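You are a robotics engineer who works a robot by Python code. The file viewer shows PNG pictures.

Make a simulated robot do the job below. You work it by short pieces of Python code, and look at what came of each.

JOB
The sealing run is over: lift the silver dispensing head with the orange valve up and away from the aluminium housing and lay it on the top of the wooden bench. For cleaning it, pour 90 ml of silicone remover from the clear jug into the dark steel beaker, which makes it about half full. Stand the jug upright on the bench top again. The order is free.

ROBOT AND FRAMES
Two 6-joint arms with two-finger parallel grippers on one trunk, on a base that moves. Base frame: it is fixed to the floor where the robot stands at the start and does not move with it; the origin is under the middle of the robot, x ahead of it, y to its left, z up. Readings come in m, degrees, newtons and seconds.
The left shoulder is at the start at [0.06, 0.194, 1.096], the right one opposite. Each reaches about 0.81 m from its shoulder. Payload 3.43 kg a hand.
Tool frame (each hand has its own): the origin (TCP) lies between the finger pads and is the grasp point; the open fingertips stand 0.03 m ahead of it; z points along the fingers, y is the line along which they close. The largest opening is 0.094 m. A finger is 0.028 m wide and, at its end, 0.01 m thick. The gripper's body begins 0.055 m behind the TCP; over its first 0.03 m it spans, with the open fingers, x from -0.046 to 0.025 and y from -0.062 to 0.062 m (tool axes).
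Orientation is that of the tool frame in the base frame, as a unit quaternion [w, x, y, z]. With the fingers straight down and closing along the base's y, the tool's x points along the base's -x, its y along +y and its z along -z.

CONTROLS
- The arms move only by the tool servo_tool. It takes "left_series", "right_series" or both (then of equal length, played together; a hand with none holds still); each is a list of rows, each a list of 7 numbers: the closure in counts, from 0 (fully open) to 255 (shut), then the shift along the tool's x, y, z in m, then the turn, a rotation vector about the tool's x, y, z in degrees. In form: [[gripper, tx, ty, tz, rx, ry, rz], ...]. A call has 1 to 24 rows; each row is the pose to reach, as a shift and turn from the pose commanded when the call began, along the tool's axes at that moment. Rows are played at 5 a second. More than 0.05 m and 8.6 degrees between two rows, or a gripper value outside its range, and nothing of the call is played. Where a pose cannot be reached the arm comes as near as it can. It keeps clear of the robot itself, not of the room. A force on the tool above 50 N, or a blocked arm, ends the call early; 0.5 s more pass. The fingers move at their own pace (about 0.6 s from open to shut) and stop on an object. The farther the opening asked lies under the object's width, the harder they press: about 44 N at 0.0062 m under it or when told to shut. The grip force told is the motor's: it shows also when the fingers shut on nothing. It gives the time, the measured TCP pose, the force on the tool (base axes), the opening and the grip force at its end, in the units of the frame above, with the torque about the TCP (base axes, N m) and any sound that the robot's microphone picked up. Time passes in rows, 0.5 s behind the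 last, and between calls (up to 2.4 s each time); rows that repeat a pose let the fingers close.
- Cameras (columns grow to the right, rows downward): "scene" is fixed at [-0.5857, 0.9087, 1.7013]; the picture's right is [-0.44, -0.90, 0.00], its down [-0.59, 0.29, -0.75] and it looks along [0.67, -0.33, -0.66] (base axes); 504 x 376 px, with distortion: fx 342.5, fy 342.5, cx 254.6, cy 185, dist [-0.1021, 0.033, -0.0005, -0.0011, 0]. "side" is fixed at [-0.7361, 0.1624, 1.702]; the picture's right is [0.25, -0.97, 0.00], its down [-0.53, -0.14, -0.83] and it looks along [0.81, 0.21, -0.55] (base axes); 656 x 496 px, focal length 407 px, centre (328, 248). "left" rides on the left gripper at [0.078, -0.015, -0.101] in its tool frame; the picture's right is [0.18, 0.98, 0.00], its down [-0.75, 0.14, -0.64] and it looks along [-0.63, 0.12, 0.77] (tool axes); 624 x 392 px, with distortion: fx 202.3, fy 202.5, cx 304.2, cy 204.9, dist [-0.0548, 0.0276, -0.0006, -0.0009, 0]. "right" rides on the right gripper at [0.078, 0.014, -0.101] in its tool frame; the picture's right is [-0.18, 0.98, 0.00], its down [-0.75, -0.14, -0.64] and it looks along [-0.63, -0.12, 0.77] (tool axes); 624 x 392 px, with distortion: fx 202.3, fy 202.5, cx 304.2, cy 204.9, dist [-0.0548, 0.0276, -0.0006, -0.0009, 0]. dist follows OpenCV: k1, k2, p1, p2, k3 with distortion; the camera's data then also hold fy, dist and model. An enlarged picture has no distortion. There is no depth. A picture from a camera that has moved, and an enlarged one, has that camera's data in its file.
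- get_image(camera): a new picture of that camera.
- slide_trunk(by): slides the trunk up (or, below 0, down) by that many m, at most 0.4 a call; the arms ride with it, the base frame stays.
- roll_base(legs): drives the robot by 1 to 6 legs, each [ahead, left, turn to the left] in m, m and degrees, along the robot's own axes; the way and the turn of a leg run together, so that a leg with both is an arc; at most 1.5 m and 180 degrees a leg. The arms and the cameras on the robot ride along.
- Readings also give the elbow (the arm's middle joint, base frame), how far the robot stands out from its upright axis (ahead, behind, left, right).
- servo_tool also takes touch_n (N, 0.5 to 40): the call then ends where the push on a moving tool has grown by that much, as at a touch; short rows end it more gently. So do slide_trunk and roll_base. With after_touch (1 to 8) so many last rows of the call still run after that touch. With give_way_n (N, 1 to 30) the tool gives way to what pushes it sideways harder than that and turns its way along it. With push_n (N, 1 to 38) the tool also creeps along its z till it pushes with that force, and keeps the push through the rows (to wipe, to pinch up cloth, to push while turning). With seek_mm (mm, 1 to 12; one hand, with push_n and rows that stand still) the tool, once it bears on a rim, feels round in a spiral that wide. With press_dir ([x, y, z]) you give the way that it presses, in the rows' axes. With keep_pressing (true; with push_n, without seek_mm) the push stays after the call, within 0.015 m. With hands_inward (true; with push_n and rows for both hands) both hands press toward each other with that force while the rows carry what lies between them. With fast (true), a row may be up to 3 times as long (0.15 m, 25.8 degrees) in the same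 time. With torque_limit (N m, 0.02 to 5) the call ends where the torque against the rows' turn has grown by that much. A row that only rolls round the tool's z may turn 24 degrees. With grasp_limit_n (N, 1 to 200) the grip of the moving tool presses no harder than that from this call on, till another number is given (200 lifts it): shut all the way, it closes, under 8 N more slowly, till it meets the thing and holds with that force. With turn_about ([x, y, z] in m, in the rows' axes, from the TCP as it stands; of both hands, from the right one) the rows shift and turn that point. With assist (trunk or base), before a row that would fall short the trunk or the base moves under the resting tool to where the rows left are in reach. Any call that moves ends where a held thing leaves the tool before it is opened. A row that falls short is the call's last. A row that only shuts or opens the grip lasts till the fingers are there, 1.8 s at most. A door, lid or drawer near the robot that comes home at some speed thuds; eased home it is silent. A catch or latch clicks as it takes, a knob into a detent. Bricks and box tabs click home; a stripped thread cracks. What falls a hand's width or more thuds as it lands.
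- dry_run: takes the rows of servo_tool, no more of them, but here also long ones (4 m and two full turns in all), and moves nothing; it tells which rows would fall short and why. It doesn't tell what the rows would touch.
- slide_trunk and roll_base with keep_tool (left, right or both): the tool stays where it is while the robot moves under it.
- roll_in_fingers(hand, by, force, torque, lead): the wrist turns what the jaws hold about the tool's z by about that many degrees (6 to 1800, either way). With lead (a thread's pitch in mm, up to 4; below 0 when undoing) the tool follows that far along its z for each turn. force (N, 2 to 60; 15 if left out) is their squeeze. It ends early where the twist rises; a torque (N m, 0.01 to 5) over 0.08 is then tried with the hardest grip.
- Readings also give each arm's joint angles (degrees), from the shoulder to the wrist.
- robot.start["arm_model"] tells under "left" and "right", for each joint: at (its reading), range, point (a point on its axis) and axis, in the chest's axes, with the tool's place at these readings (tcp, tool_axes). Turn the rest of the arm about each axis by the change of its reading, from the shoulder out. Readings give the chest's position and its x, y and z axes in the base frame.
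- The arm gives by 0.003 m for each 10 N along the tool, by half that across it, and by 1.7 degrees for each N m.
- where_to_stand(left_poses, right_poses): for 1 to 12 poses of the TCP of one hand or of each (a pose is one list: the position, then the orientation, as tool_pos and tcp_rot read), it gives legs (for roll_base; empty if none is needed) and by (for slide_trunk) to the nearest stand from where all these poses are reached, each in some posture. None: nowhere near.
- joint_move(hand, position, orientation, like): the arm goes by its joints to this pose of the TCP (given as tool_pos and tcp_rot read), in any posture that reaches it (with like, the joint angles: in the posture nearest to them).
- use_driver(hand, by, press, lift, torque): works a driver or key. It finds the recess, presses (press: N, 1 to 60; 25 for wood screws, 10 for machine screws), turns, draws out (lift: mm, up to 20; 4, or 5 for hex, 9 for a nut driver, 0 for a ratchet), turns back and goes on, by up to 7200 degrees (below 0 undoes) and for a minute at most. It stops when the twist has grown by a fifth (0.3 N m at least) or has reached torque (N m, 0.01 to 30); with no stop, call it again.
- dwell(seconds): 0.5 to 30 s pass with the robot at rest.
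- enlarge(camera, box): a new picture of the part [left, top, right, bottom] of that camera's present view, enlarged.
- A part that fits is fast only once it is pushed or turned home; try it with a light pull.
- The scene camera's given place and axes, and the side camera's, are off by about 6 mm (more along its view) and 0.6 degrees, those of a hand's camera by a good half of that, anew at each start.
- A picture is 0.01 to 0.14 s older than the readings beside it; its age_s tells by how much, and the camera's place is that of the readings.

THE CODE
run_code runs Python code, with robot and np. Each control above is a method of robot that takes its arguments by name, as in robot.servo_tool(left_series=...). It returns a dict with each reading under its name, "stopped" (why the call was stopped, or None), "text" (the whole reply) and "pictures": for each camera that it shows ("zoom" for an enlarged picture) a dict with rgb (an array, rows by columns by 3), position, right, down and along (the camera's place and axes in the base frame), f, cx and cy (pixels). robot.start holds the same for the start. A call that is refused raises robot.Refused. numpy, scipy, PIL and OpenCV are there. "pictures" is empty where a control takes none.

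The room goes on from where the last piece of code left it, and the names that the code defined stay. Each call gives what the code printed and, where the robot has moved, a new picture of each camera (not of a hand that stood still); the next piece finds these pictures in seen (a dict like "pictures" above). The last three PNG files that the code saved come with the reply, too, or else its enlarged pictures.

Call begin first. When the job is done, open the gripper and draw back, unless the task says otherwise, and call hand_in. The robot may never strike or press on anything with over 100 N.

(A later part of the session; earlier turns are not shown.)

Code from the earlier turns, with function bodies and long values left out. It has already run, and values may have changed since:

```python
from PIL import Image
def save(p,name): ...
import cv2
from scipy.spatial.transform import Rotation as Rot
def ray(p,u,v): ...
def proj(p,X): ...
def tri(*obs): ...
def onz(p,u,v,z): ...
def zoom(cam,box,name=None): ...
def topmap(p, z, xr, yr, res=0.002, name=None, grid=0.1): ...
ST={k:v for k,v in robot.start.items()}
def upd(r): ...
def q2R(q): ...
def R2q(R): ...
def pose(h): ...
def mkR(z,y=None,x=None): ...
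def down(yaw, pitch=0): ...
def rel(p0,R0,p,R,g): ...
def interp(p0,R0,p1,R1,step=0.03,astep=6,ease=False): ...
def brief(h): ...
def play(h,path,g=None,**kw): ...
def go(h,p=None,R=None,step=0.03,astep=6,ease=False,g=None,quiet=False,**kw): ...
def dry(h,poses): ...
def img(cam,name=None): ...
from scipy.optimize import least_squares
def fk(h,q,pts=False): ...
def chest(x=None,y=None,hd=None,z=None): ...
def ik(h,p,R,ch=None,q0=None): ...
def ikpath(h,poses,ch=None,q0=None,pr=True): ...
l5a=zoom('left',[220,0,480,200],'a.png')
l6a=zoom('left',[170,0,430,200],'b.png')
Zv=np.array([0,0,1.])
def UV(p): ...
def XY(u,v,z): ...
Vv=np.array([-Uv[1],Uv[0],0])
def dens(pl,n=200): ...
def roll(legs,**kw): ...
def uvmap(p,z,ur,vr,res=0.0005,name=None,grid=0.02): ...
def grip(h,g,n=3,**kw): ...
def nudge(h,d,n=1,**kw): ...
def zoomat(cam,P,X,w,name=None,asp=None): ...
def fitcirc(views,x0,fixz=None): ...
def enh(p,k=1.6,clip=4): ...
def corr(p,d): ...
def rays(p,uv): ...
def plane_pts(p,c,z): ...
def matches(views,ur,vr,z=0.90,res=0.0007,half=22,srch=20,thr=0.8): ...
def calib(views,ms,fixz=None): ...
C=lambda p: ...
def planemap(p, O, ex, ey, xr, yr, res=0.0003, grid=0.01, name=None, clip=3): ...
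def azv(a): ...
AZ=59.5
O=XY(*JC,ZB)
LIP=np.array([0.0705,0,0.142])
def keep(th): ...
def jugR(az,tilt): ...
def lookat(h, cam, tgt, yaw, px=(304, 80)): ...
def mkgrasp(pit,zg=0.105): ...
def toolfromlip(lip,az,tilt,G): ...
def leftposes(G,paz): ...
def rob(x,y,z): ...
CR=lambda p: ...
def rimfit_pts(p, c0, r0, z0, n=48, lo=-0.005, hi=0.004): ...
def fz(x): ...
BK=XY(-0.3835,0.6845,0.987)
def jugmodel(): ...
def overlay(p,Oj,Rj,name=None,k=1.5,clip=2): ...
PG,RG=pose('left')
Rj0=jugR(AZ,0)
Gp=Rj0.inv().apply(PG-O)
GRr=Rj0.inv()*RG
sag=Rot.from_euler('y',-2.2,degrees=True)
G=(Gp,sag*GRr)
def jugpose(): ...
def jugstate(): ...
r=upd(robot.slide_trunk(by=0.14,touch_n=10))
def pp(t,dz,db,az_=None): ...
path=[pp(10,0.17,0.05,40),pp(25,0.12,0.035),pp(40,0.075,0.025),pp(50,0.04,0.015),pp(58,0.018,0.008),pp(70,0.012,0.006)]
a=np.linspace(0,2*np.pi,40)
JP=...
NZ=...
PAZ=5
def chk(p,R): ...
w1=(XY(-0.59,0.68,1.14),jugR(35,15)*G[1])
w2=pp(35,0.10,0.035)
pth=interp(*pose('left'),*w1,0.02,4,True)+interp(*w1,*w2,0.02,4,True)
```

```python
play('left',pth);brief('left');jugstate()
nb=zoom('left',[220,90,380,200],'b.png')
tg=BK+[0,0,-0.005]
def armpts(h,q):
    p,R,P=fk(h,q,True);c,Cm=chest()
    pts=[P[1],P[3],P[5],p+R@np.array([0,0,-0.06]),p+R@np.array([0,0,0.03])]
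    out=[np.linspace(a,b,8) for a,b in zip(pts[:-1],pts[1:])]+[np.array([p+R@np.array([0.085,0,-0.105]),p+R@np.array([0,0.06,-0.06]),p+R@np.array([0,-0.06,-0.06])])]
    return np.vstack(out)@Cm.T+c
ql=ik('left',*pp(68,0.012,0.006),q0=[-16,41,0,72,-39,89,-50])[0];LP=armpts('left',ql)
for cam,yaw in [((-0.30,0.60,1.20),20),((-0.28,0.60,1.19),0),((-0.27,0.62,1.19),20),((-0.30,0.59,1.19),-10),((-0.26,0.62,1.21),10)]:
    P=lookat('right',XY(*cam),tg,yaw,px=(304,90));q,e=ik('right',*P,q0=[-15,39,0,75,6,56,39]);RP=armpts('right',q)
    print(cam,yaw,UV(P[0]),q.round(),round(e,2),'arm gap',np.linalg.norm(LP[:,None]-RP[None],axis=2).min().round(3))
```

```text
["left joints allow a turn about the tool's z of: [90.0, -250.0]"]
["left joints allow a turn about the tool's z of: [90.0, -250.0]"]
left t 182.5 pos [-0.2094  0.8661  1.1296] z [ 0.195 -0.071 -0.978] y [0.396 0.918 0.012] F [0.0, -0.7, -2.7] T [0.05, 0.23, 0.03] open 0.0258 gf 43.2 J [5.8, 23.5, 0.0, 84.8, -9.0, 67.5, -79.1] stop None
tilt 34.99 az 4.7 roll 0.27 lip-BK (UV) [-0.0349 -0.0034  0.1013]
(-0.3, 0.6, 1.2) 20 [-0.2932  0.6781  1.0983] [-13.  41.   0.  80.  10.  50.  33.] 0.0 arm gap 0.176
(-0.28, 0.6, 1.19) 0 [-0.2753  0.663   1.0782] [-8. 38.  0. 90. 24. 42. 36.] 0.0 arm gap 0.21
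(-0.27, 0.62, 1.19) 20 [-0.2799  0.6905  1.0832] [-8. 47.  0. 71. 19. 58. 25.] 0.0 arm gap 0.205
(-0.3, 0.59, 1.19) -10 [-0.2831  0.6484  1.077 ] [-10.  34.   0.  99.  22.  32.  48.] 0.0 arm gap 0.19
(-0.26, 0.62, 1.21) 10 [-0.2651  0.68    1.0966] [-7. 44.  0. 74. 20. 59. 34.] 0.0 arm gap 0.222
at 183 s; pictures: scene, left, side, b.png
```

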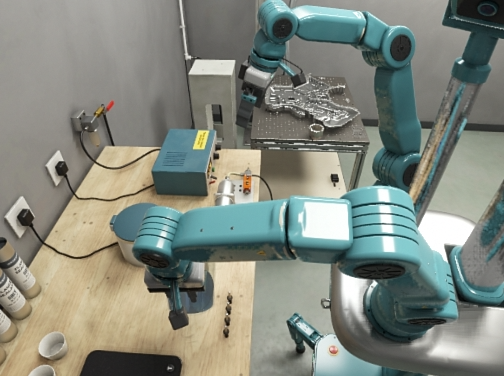

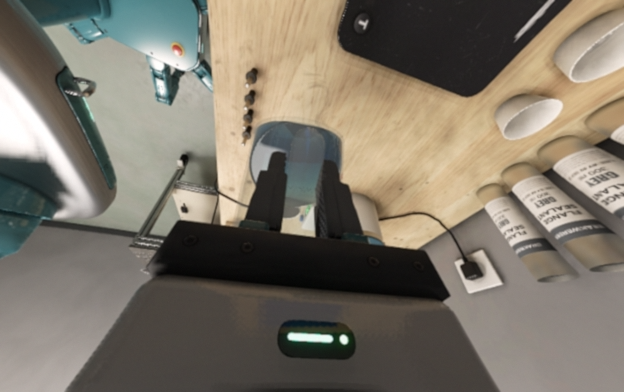

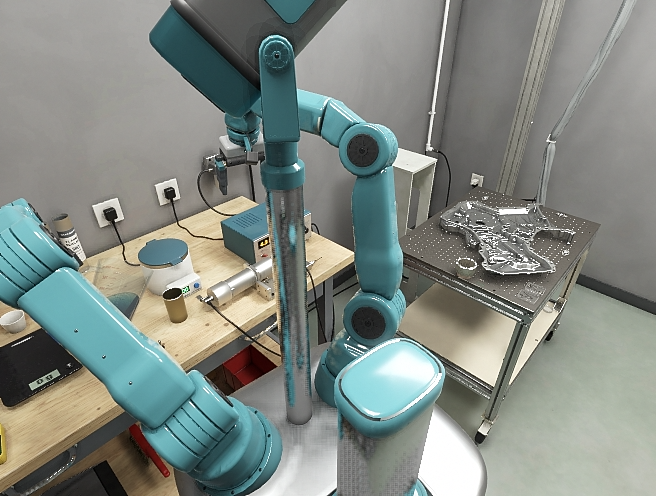

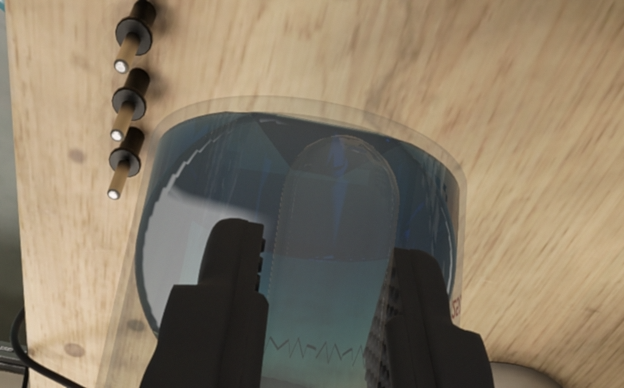

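```python
def tiltto(a,b,n,**kw):
    ts=np.arange(1,n+1)/n;ts=3*ts**2-2*ts**3
    a=np.array(a,float);b=np.array(b,float)
    return play('left',[pp(*(a+(b-a)*t)) for t in ts],**kw)
tiltto((35,0.10,0.035),(48,0.047,0.012),14);brief('left');jugstate()
Pa=lookat('right',XY(-0.33,0.50,1.14),BK+[0,0,0.03]-0.04*azv(PAZ),40,px=(304,90));Pb=lookat('right',XY(-0.28,0.61,1.195),tg,10,px=(304,90))
print(UV(Pa[0]),UV(Pa[1].as_matrix()[:,2]));o=ikpath('right',[Pa,Pb]);LP=armpts('left',ST['left_joint angles'])
for q,e in o: print(np.linalg.norm(LP[:,None]-armpts('right',q)[None],axis=2).min())
```

```text
["left joints allow a turn about the tool's z of: [100.0, -230.0]"]
left t 185.5 pos [-0.1747  0.8526  1.1133] z [-0.01   0.012 -1.   ] y [0.39  0.921 0.007] F [-0.1, -0.9, -4.2] T [0.12, 0.21, 0.0] open 0.0258 gf 43.1 J [-3.2, 29.0, 0.0, 83.9, -22.5, 69.7, -63.8] stop None
tilt 47.70 az 5.2 roll 0.01 lip-BK (UV) [-0.0113  0.0011  0.0478]
[-0.3398  0.6247  1.1113] [-0.4934  0.6339 -0.5955]
[-0.007  0.711  1.111] [-19.  26.   0. 120. -61. -10.  79.] 0.0
[0.072 0.728 1.085] [-9. 42.  0. 81. 19. 51. 34.] 0.0
0.1934421018418029
0.2614465639442927
at 186 s; pictures: scene, left, side
```

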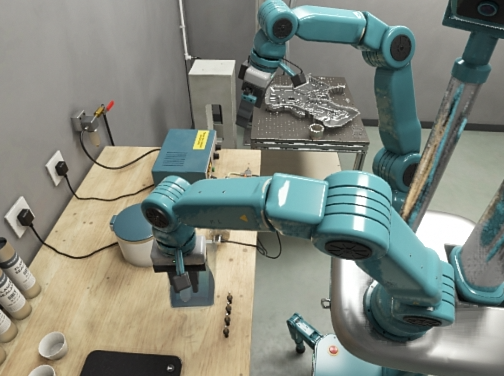

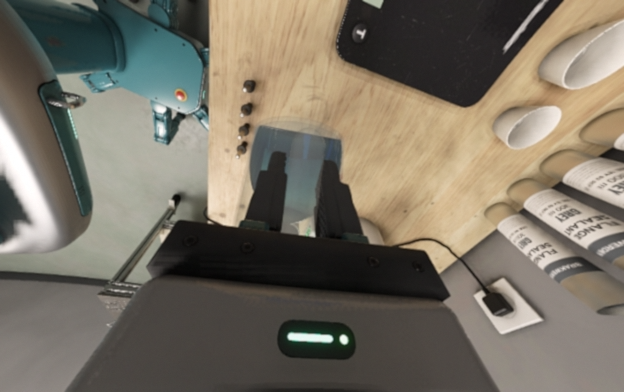

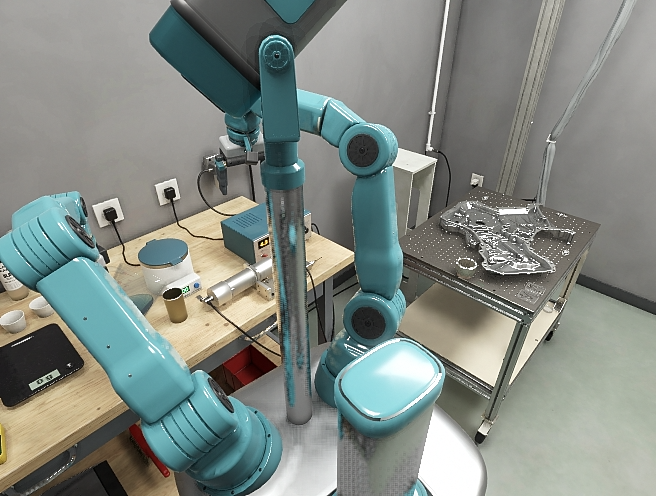

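```python
Pa=lookat('right',XY(-0.29,0.48,1.20),BK+[0,0,0.03]-0.03*azv(PAZ),25,px=(304,70));print(UV(Pa[0]));ikpath('right',[Pa])
go('right',*Pa,step=0.03,g=0,ease=True)
Q1=img('right');q1=zoomat('right',Q1,BK+[0,0,0.03]-0.05*azv(PAZ),220)
overlay(CR(q1),*jugpose(),'a.png');save(q1,'b.png')
go('right',*Pb,step=0.02,ease=True)
Q2=img('right');q2=zoomat('right',Q2,BK+[0,0,0.03]-0.04*azv(PAZ),260)
overlay(CR(q2),*jugpose(),'c.png');
```

```text
[-0.2845  0.5967  1.1468]
[0.029 0.66  1.147] [-14.  15.   0. 122.  58.  14. -24.] 0.0
["right joints allow a turn about the tool's z of: [190.0, -150.0]"]
right t 188.5 pos [0.0318 0.6603 1.1463] z [-0.155  0.757 -0.635] y [-0.449  0.519  0.727] F [-0.1, 0.0, 1.0] T [-0.01, 0.0, -0.03] open 0.094 gf 0.0 J [-13.4, 14.8, 0.0, 121.0, 54.3, 14.5, -20.9] stop None
["right joints allow a turn about the tool's z of: [140.0, -200.0]"]
right t 190.6 pos [0.07   0.7275 1.0846] z [-0.396  0.448 -0.802] y [-0.14   0.833  0.535] F [-0.1, 0.1, -0.5] T [-0.01, 0.0, -0.02] open 0.094 gf 0.2 J [-9.1, 41.3, 0.0, 81.3, 19.4, 49.8, 33.8] stop None
at 191 s; pictures: scene, right, side, a.png, b.png, c.png
```

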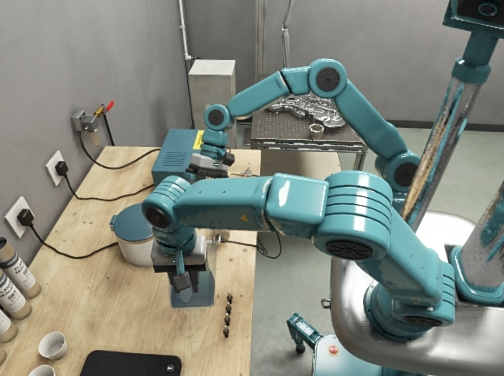

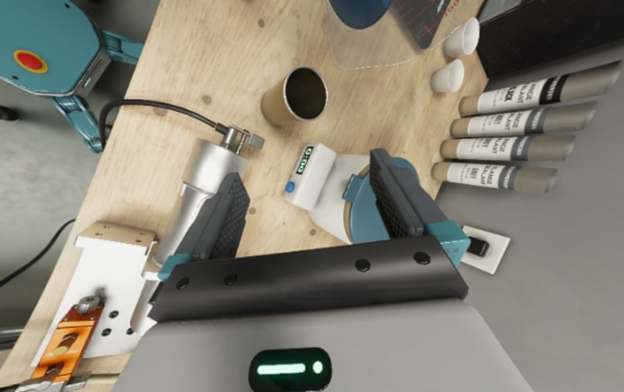

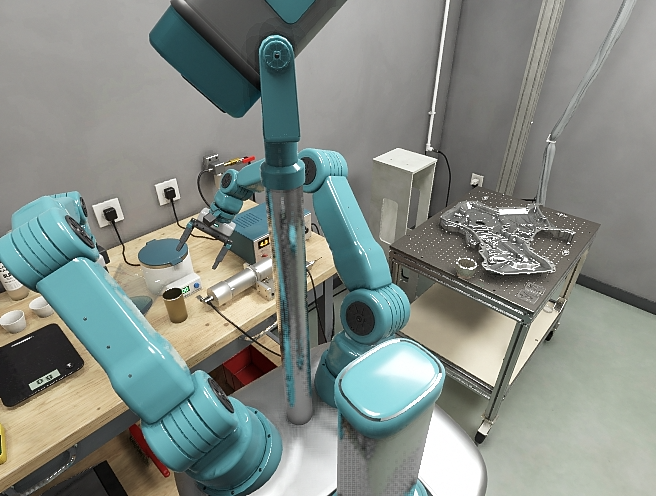

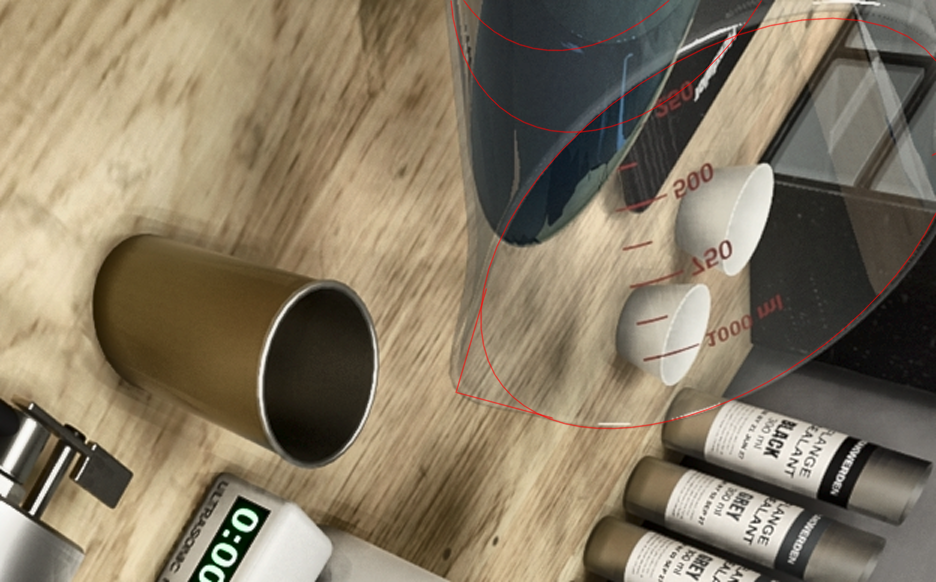

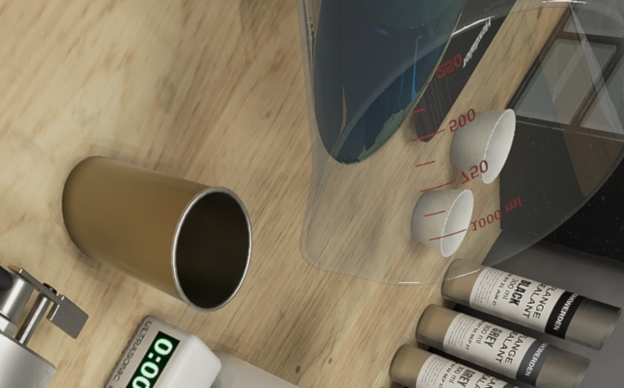

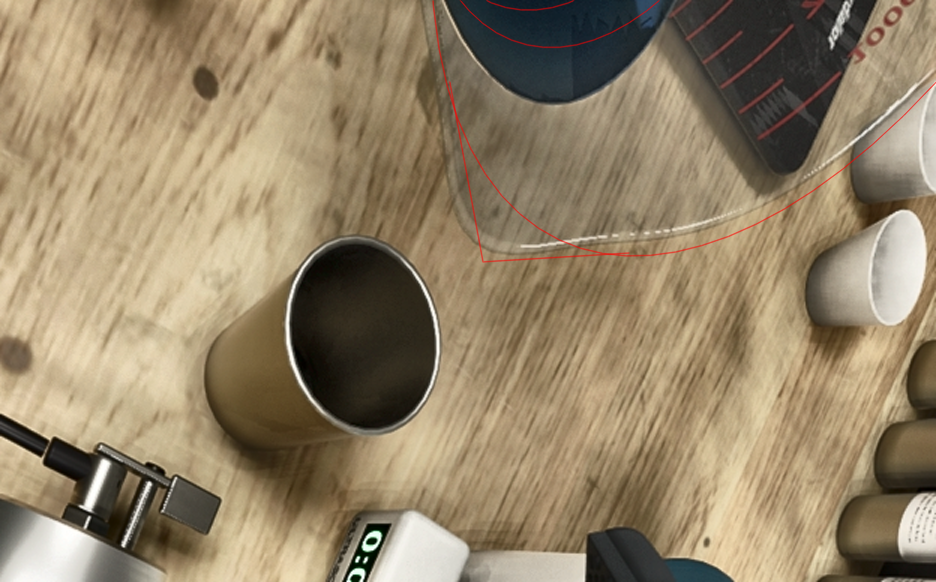

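```python
Pb=lookat('right',XY(-0.28,0.61,1.20),tg,10,px=(300,118));print(UV(Pb[0]));ikpath('right',[Pb])
go('right',*Pb,step=0.01,astep=3)
print(chk(*pp(54,0.02,0.006)),chk(*pp(56,0.014,0.005)))
tiltto((48,0.047,0.012),(55,0.016,0.005),14);upd(robot.dwell(seconds=2));brief('left');jugstate()
Q3=img('right')
def watch(n1='a.png',n2='b.png'):
    global wz,wb
    wz=zoomat('right',Q3,BK+[0,0,0.01]-0.03*azv(PAZ),220,n1)
    wb=zoomat('right',Q3,BK+[0,0,-0.002],104)
    im=(255*(wb['rgb']/255.)**0.55).astype('u1')
    if n2: Image.fromarray(im).save(n2)
watch()
overlay(CR(wz),*jugpose(),'c.png');
```

```text
[-0.2921  0.6734  1.089 ]
[0.058 0.732 1.089] [-9. 44.  0. 78. 24. 56. 29.] 0.0
["right joints allow a turn about the tool's z of: [140.0, -200.0]"]
right t 191.6 pos [0.0583 0.7324 1.0908] z [-0.497  0.418 -0.76 ] y [-0.159  0.818  0.553] F [0.2, -0.5, -0.5] T [-0.03, -0.03, 0.0] open 0.094 gf 0.0 J [-8.6, 43.9, 0.0, 77.0, 24.0, 56.6, 29.4] stop None
low 0.940 beaker 0.0163 nozzle 0.035 ultra 0.086 low 0.938 beaker 0.0115 nozzle 0.035 ultra 0.084
["left joints allow a turn about the tool's z of: [110.0, -230.0]"]
left t 196.7 pos [-0.1606  0.8453  1.1006] z [-0.129  0.065 -0.989] y [0.394 0.919 0.009] F [-0.3, -0.8, -4.0] T [0.09, 0.18, -0.03] open 0.0258 gf 42.7 J [-7.5, 32.8, 0.0, 83.3, -29.3, 72.0, -56.6] stop None
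tilt 55.22 az 5.1 roll 0.14 lip-BK (UV) [-0.007   0.      0.0148]
at 197 s; pictures: scene, right, left, side, a.png, b.png, c.png
```

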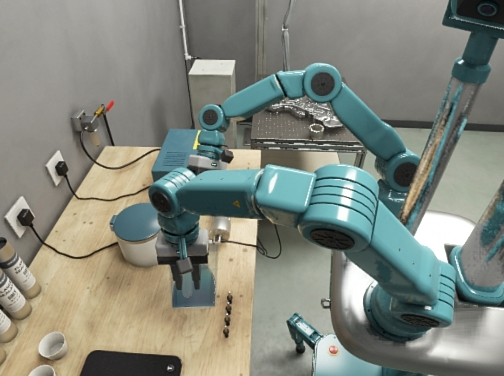

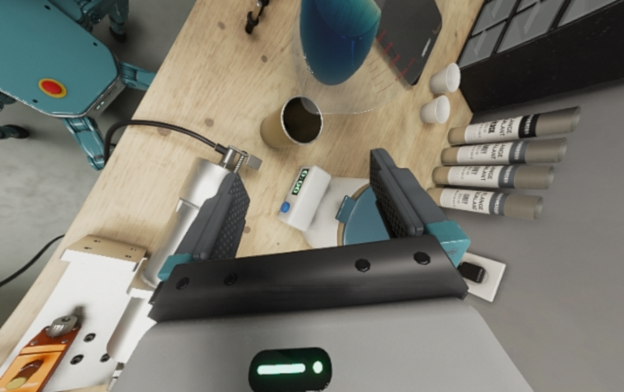

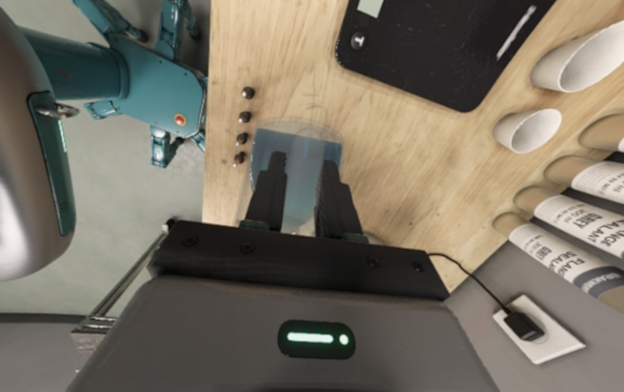

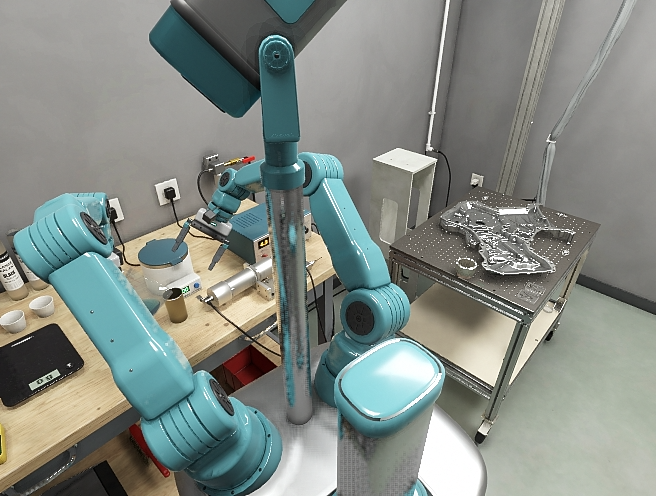

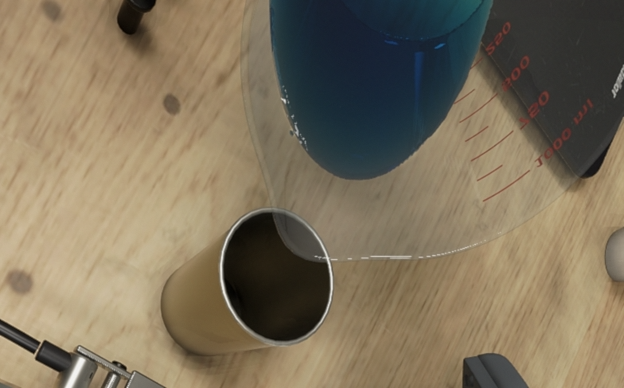

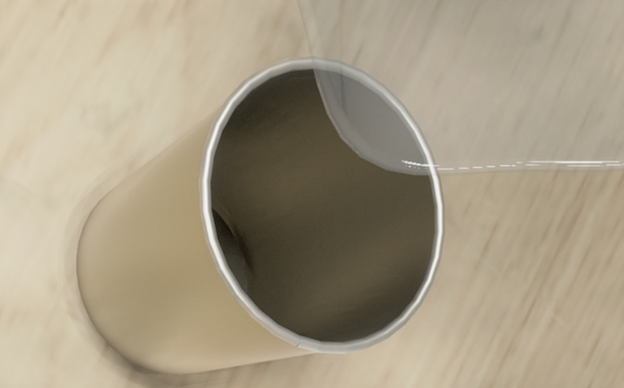

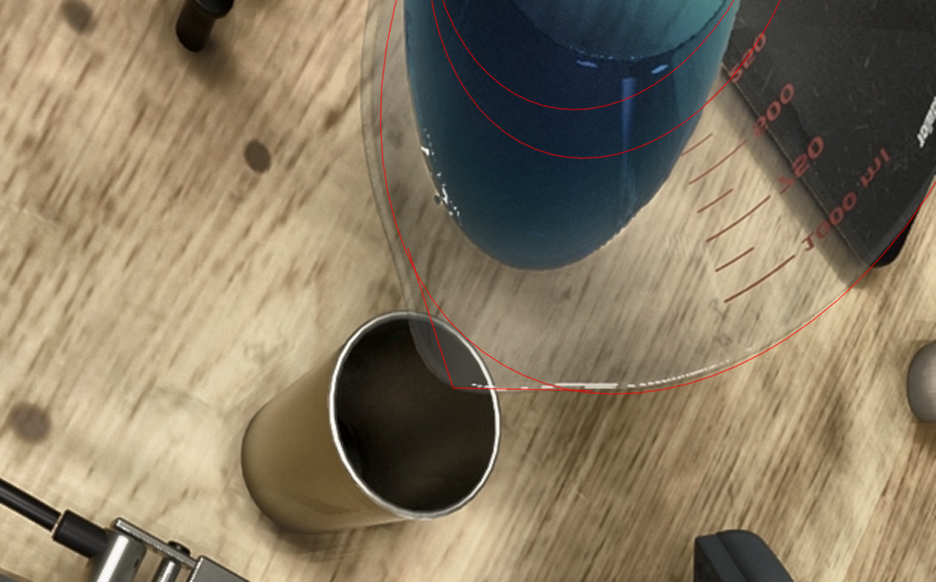

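```python
lipT=G[1].inv().apply(LIP-G[0]);axT=G[1].inv().apply([0,1,0]);print(lipT,axT)
def tilt(d,n=None,shift=(0,0,0),wait=2):
    n=n or max(2,int(abs(d)/0.3))
    v=pose('left')[1].inv().apply(np.array(shift,float))
    rows=[[255,*[float(x) for x in v*(i+1)/n],*[float(x) for x in axT*d*(i+1)/n]] for i in range(n)]
    r=upd(robot.servo_tool(left_series=rows,turn_about=[float(x) for x in lipT]))
    extra=[l for l in r['text'].split('\n') if not any(l.startswith(s) for s in('left_','left joints','right_','time_s','trunk travel','robot x','stands out','chest '))]
    if extra or r['stopped']: print(extra,r['stopped'])
    if wait:
        r=upd(robot.dwell(seconds=wait))
        extra=[l for l in r['text'].split('\n') if not any(l.startswith(s) for s in('left_','left joints','right_','time_s','trunk travel','robot x','stands out','chest '))]
        if extra: print(extra)
    print('t',ST['time_s'],'F',ST['left_ft_force'],end=' ');return jugstate()
tilt(3,shift=0.003*azv(PAZ));watch()
```

```text
[-0.1614  0.0001  0.0763] [0.003  1.     0.0072]
t 201.1 F [0.6, 0.1, -4.8] tilt 58.15 az 5.0 roll 0.13 lip-BK (UV) [-0.0039 -0.0003  0.0134]
at 201 s; pictures: scene, left, side, a.png, b.png
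```

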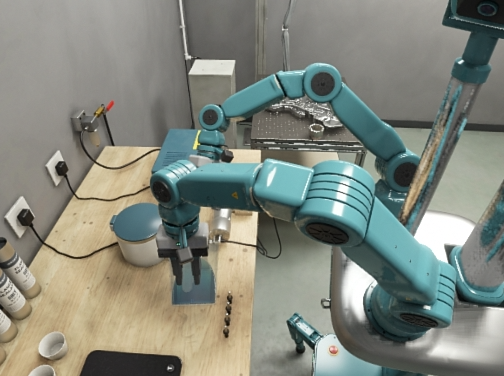

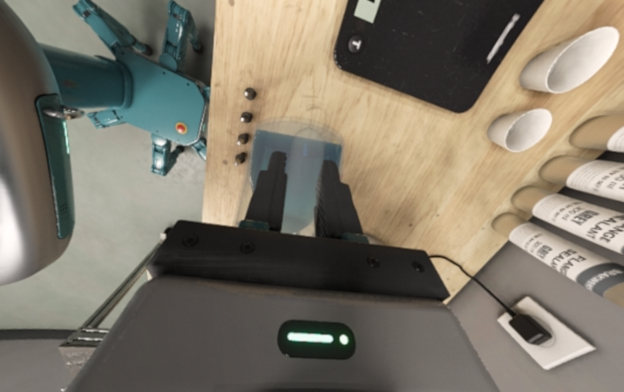

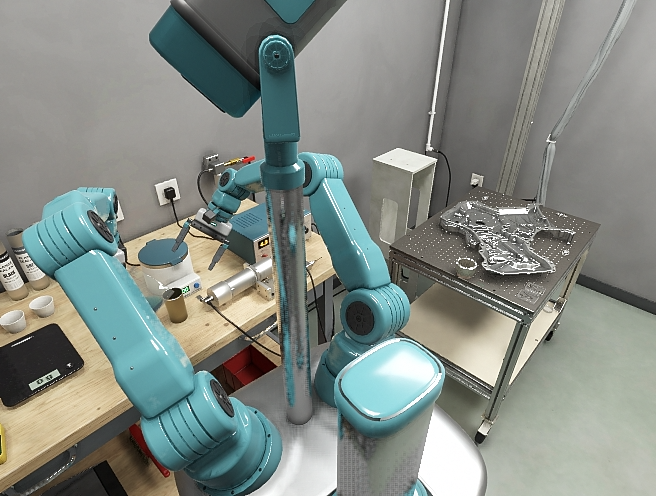

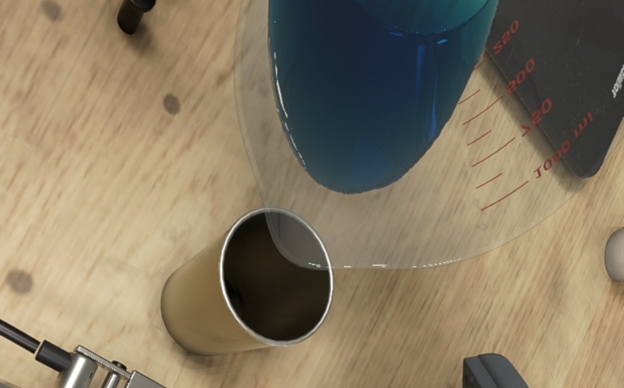

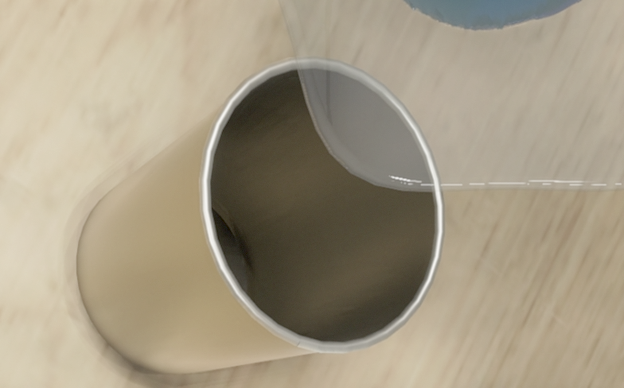

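```python
tilt(1.5,wait=2);watch('a.png',None)
tilt(1.0,wait=2);watch('b.png','c.png')
```

```text
t 204.4 F [0.2, -0.7, -4.8] tilt 59.78 az 5.1 roll 0.05 lip-BK (UV) [-0.002  -0.0007  0.0132]
t 207.4 F [-0.1, 0.5, -4.4] tilt 60.47 az 5.1 roll 0.03 lip-BK (UV) [-0.0028 -0.0013  0.0148]
at 208 s; pictures: scene, left, side, a.png, b.png, c.png
```

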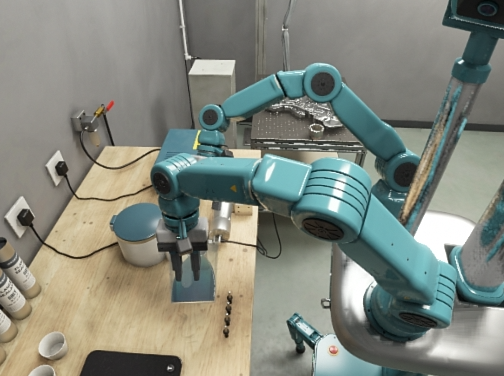

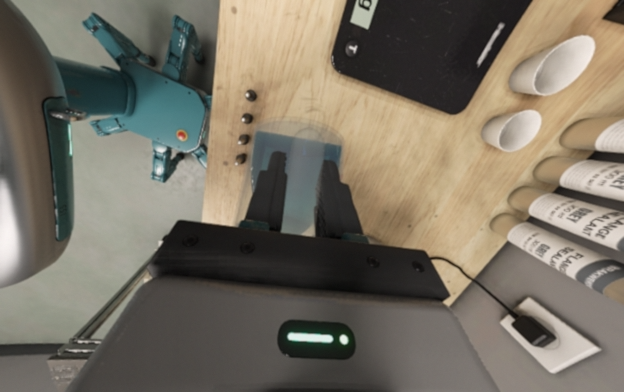

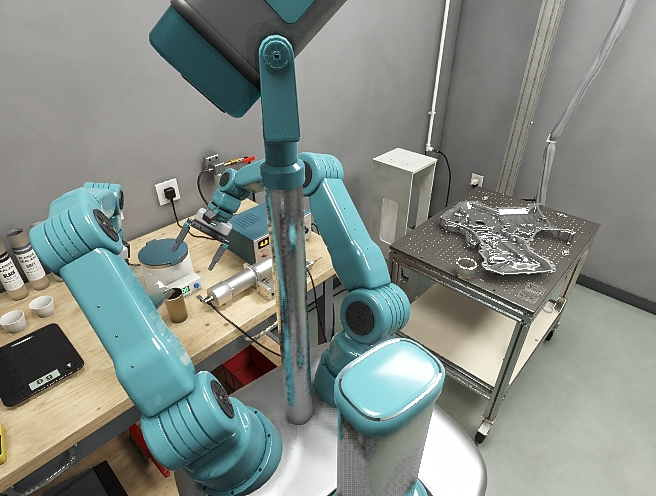

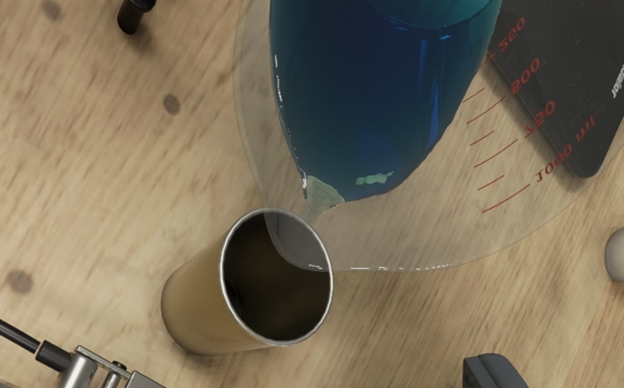

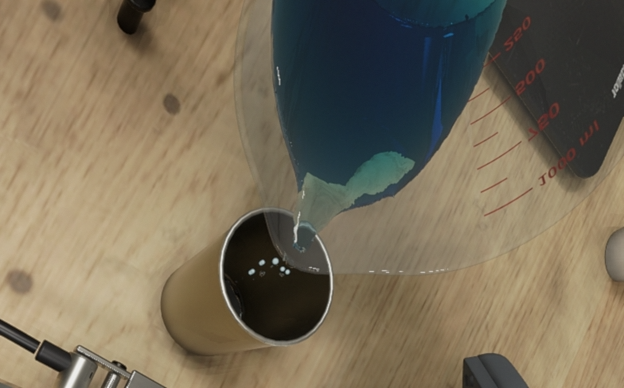

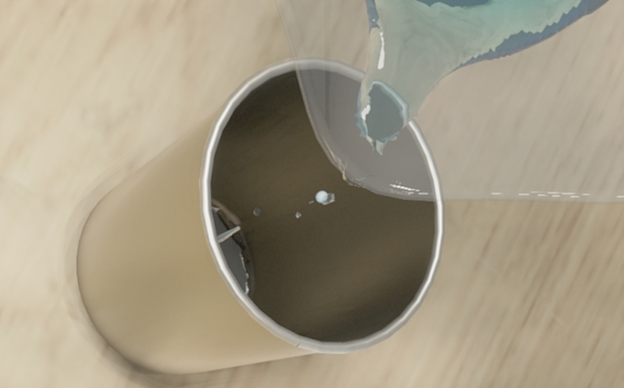

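```python
ZF=0.8995;RB=0.0246
def zvol(v): return ZF+v*1e-6/(np.pi*RB**2)
def rimcenter(p):
    pts=rimfit_pts(p,UV(BK),0.025,0.987)
    P=np.array([UV(onz(p,u,v,0.987))[:2] for u,v in pts])
    s=least_squares(lambda x:np.hypot(*(P-x[:2]).T)-0.0249,UV(BK)[:2],loss='cauchy',f_scale=0.0003);return s.x
def levelpic(p,name=None,vols=(20,40,60,80,90,100),k=1.6,c=None,gam=0.5):
    c=rimcenter(p) if c is None else c
    im=cv2.resize((255*(p['rgb']/255.)**gam).astype('u1'),None,fx=k,fy=k,interpolation=cv2.INTER_CUBIC)
    o=np.array(p['position']);d=UV(XY(*c,0)-o);a0=np.degrees(np.arctan2(d[1],d[0]))
    for v in vols:
        for aa in (-40,0,40):
            P=np.array([XY(*c,zvol(v))+RB*azv(a0+aa+x) for x in np.linspace(-5,5,5)]);uv=(proj(p,P)+.5)*k-.5
            cv2.polylines(im,[np.round(uv*8).astype('i4')],False,(255,0,0) if v!=90 else (0,255,0),1,cv2.LINE_AA,3)
        cv2.putText(im,str(v),tuple(int(x) for x in uv[-1]+[2,0]),0,0.35,(255,255,0),1)
    P=np.array([XY(*c,0.987)+0.0249*azv(x) for x in range(0,360,15)])
    for uv in (proj(p,P)+.5)*k-.5: cv2.circle(im,(int(uv[0]),int(uv[1])),1,(255,0,0),-1)
    if name: Image.fromarray(im).save(name)
    return im
def bzoom():
    u,v=proj(Q3,BK)[0]
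    return zoom('right',[float(u-38),float(v-27),float(u+42),float(v+27)])
tilt(1.0,wait=4);watch('a.png',None);wb=bzoom();CB=rimcenter(CR(wb));print(CB);levelpic(CR(wb),'b.png',c=CB);
```

```text
t 214.5 F [-0.1, 0.2, -4.2] tilt 61.77 az 5.1 roll -0.00 lip-BK (UV) [-0.0034 -0.0012  0.0138]
[-0.3846  0.6847]
at 215 s; pictures: scene, side, a.png, b.png
```

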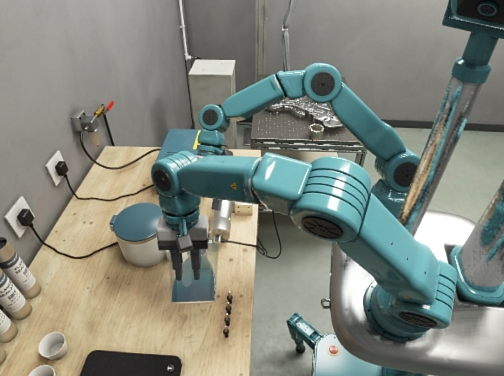

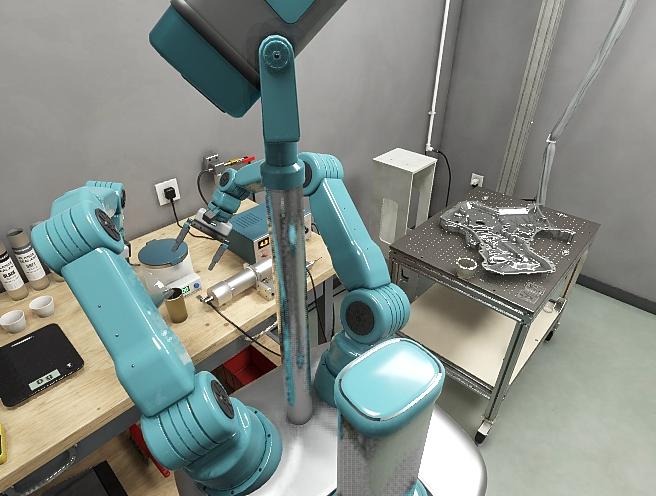

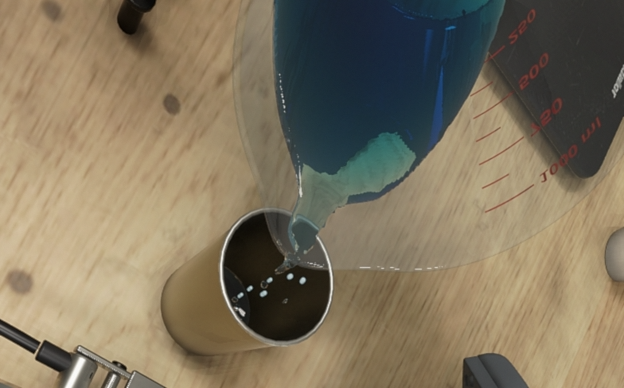

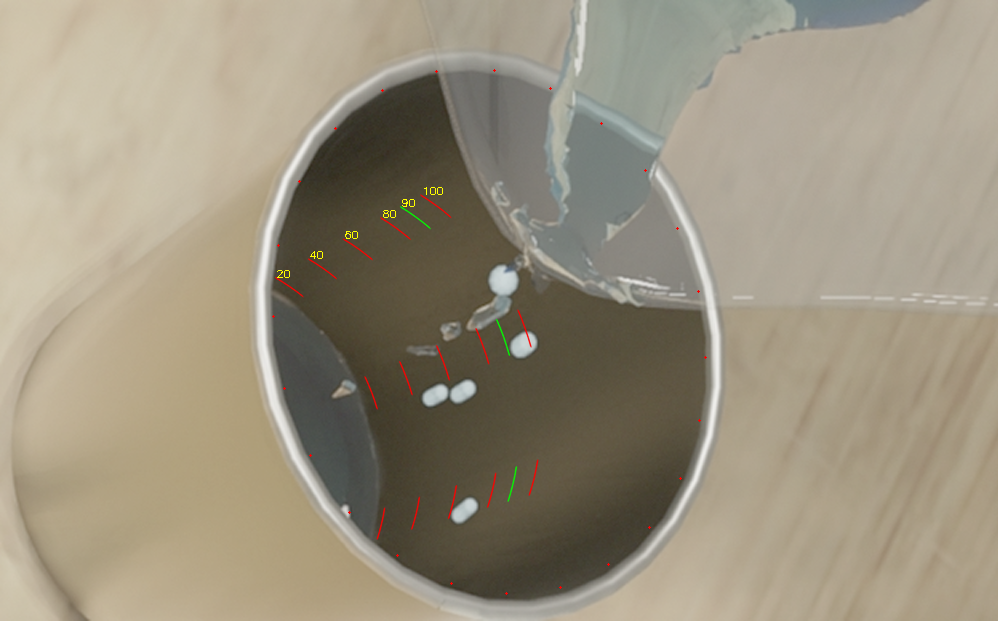

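```python
def series(n,dt,name='a.png'):
    ims=[]
    for i in range(n):
        if i: upd(robot.dwell(seconds=dt))
        w=bzoom();im=levelpic(CR(w),c=CB,k=1.3)[20:505,180:620].copy();cv2.putText(im,'t=%.1f'%ST['time_s'],(5,15),0,0.5,(0,0,255),1);ims.append(im)
    Image.fromarray(np.hstack(ims)).save(name);return w
tilt(0.8,wait=0.5);wb=series(3,2.5)
```

```text
t 218.8 F [0.1, 0.1, -3.4] tilt 62.60 az 5.2 roll 0.08 lip-BK (UV) [-0.0036 -0.0015  0.0136]
at 224 s; pictures: scene, side, a.png
```

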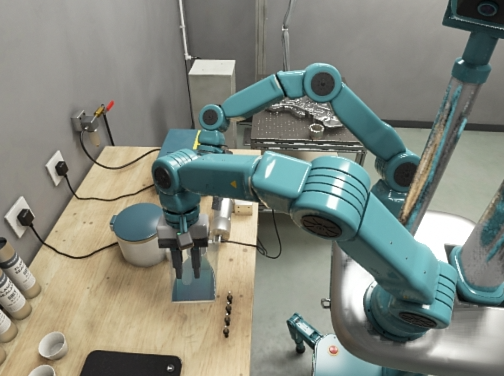

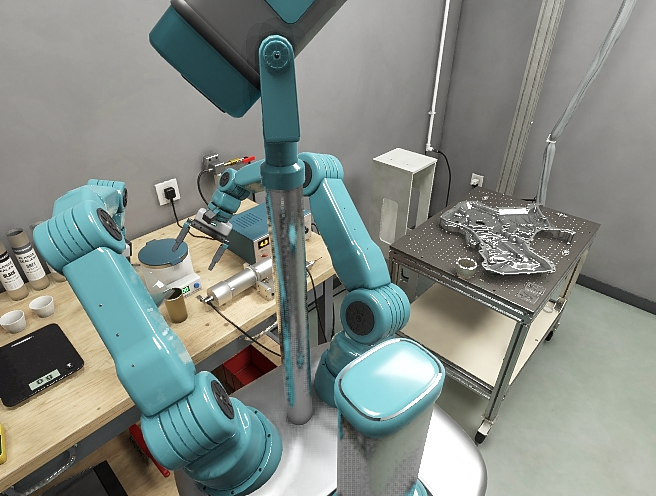

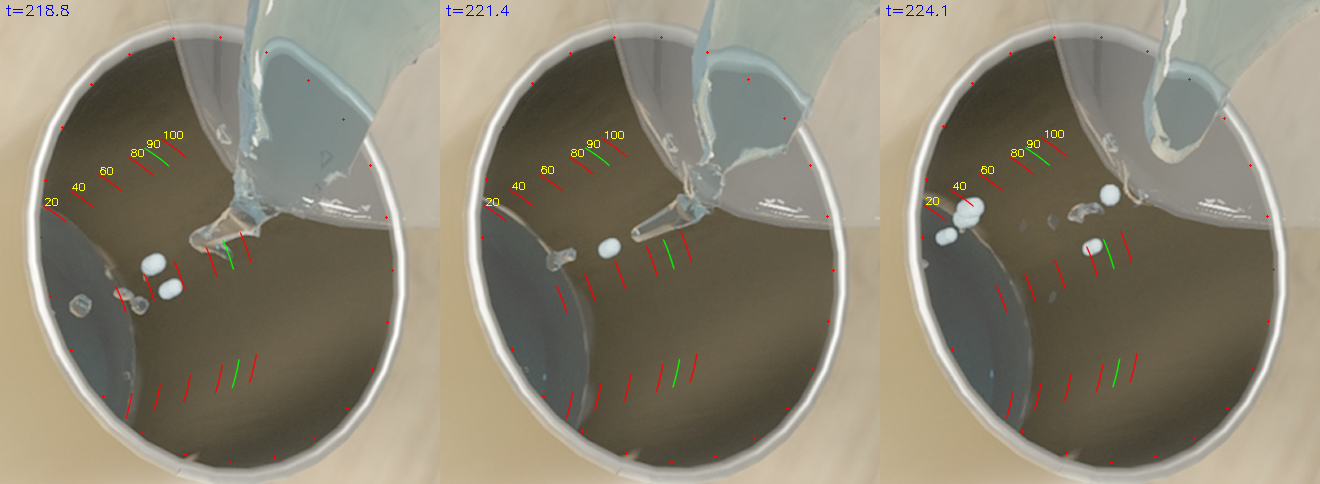

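```python
tilt(1.5,n=8,shift=-0.001*azv(PAZ)+0.001*Vv,wait=0.5);wb=series(3,3);watch('b.png',None)
```

```text
t 229.2 F [-0.1, 0.6, -3.7] tilt 63.88 az 5.0 roll -0.08 lip-BK (UV) [-0.0041 -0.0001  0.0142]
at 237 s; pictures: scene, left, side, a.png, b.png
```

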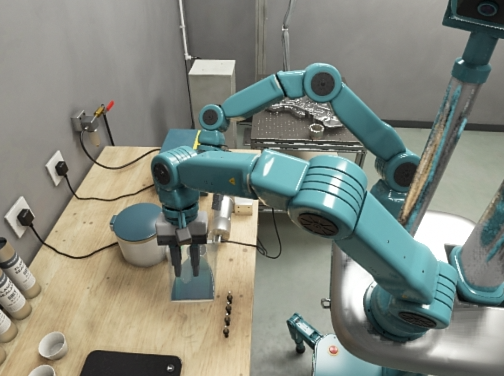

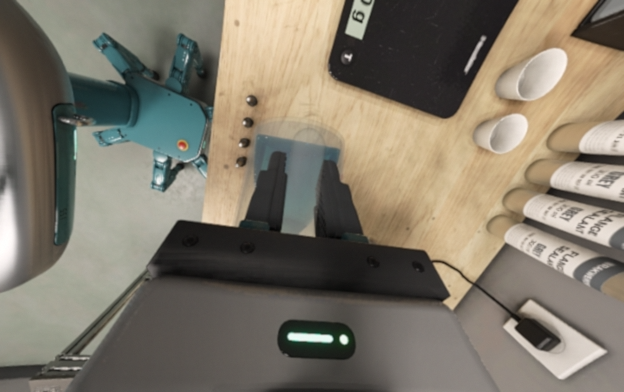

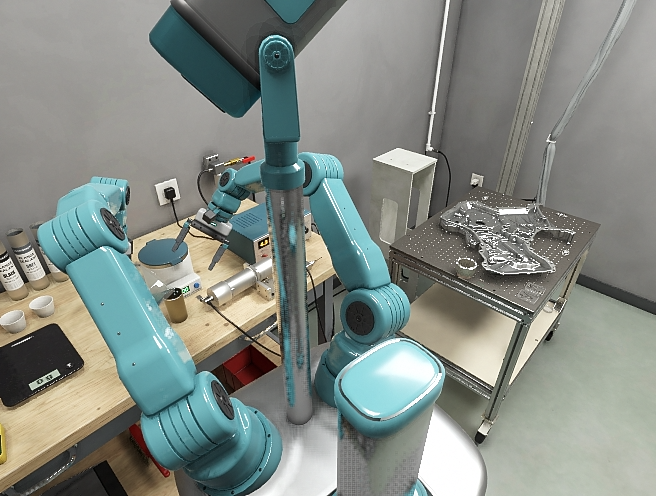

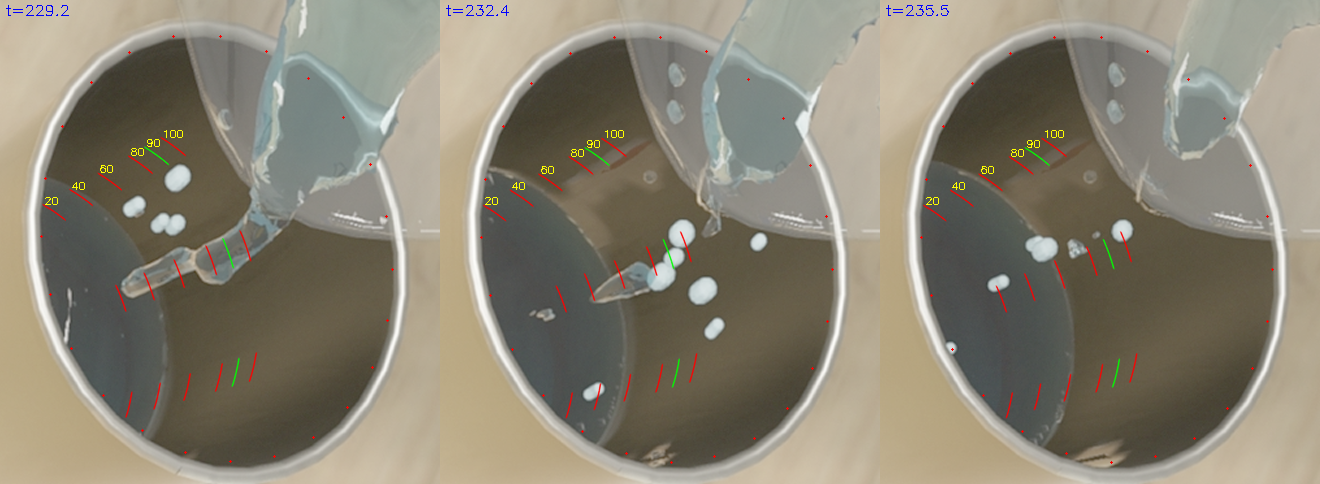

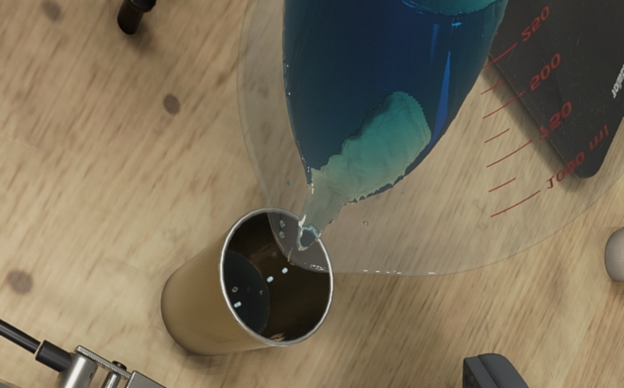

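```python
tilt(1.0,n=6,wait=0.5);wb=series(3,3);jugstate()
```

```text
t 240.9 F [0.8, 0.0, -3.1] tilt 64.98 az 5.0 roll 0.05 lip-BK (UV) [-0.0034 -0.0005  0.0137]
tilt 64.98 az 5.0 roll 0.05 lip-BK (UV) [-0.0035 -0.0006  0.0138]
at 247 s; pictures: scene, side, a.png
```

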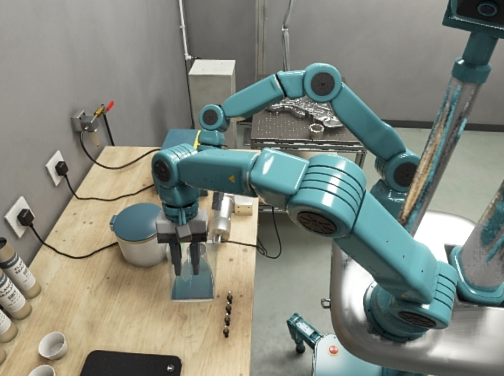

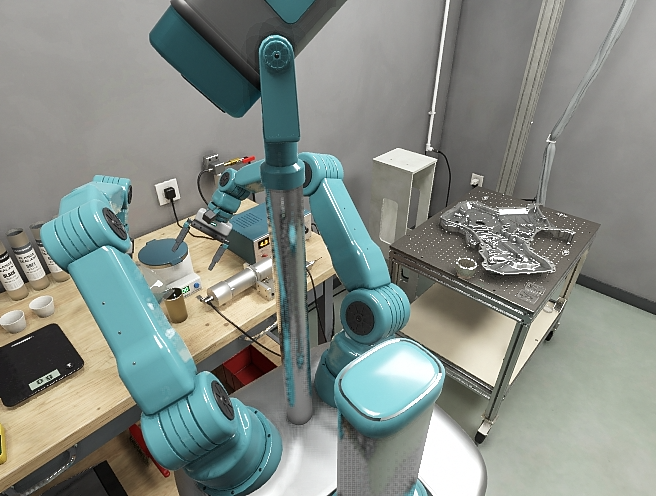

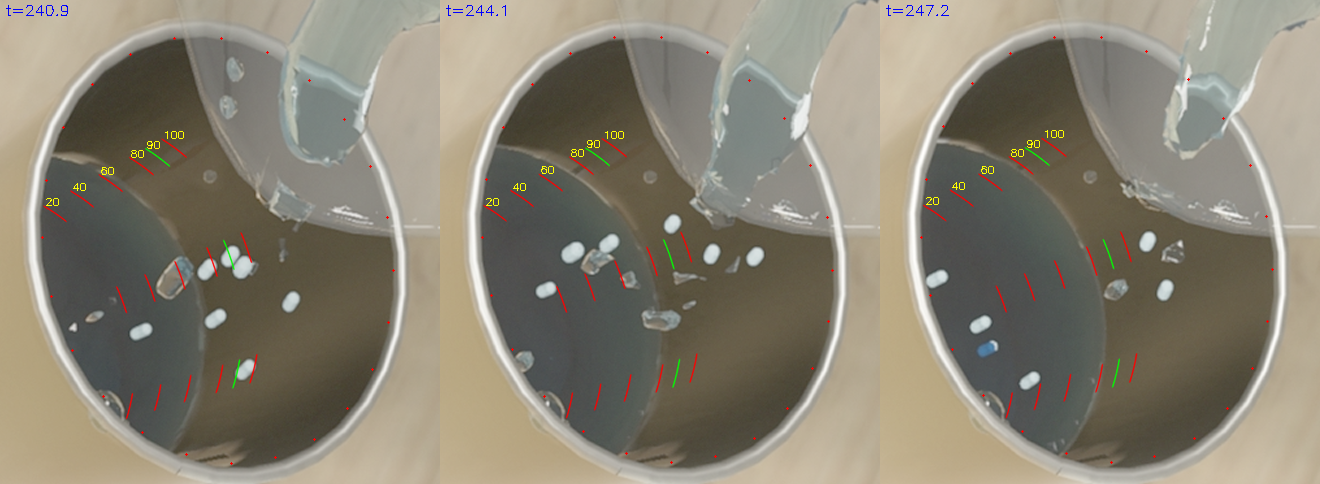

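```python
tilt(0.35,n=3,wait=0.5);wb=series(3,1.5);jugstate()
```

```text
t 251.1 F [-1.4, -0.8, -2.8] tilt 65.09 az 5.0 roll 0.03 lip-BK (UV) [-0.0039 -0.0005  0.0134]
tilt 65.09 az 5.0 roll 0.03 lip-BK (UV) [-0.0039 -0.0005  0.0135]
at 255 s; pictures: scene, side, a.png
```

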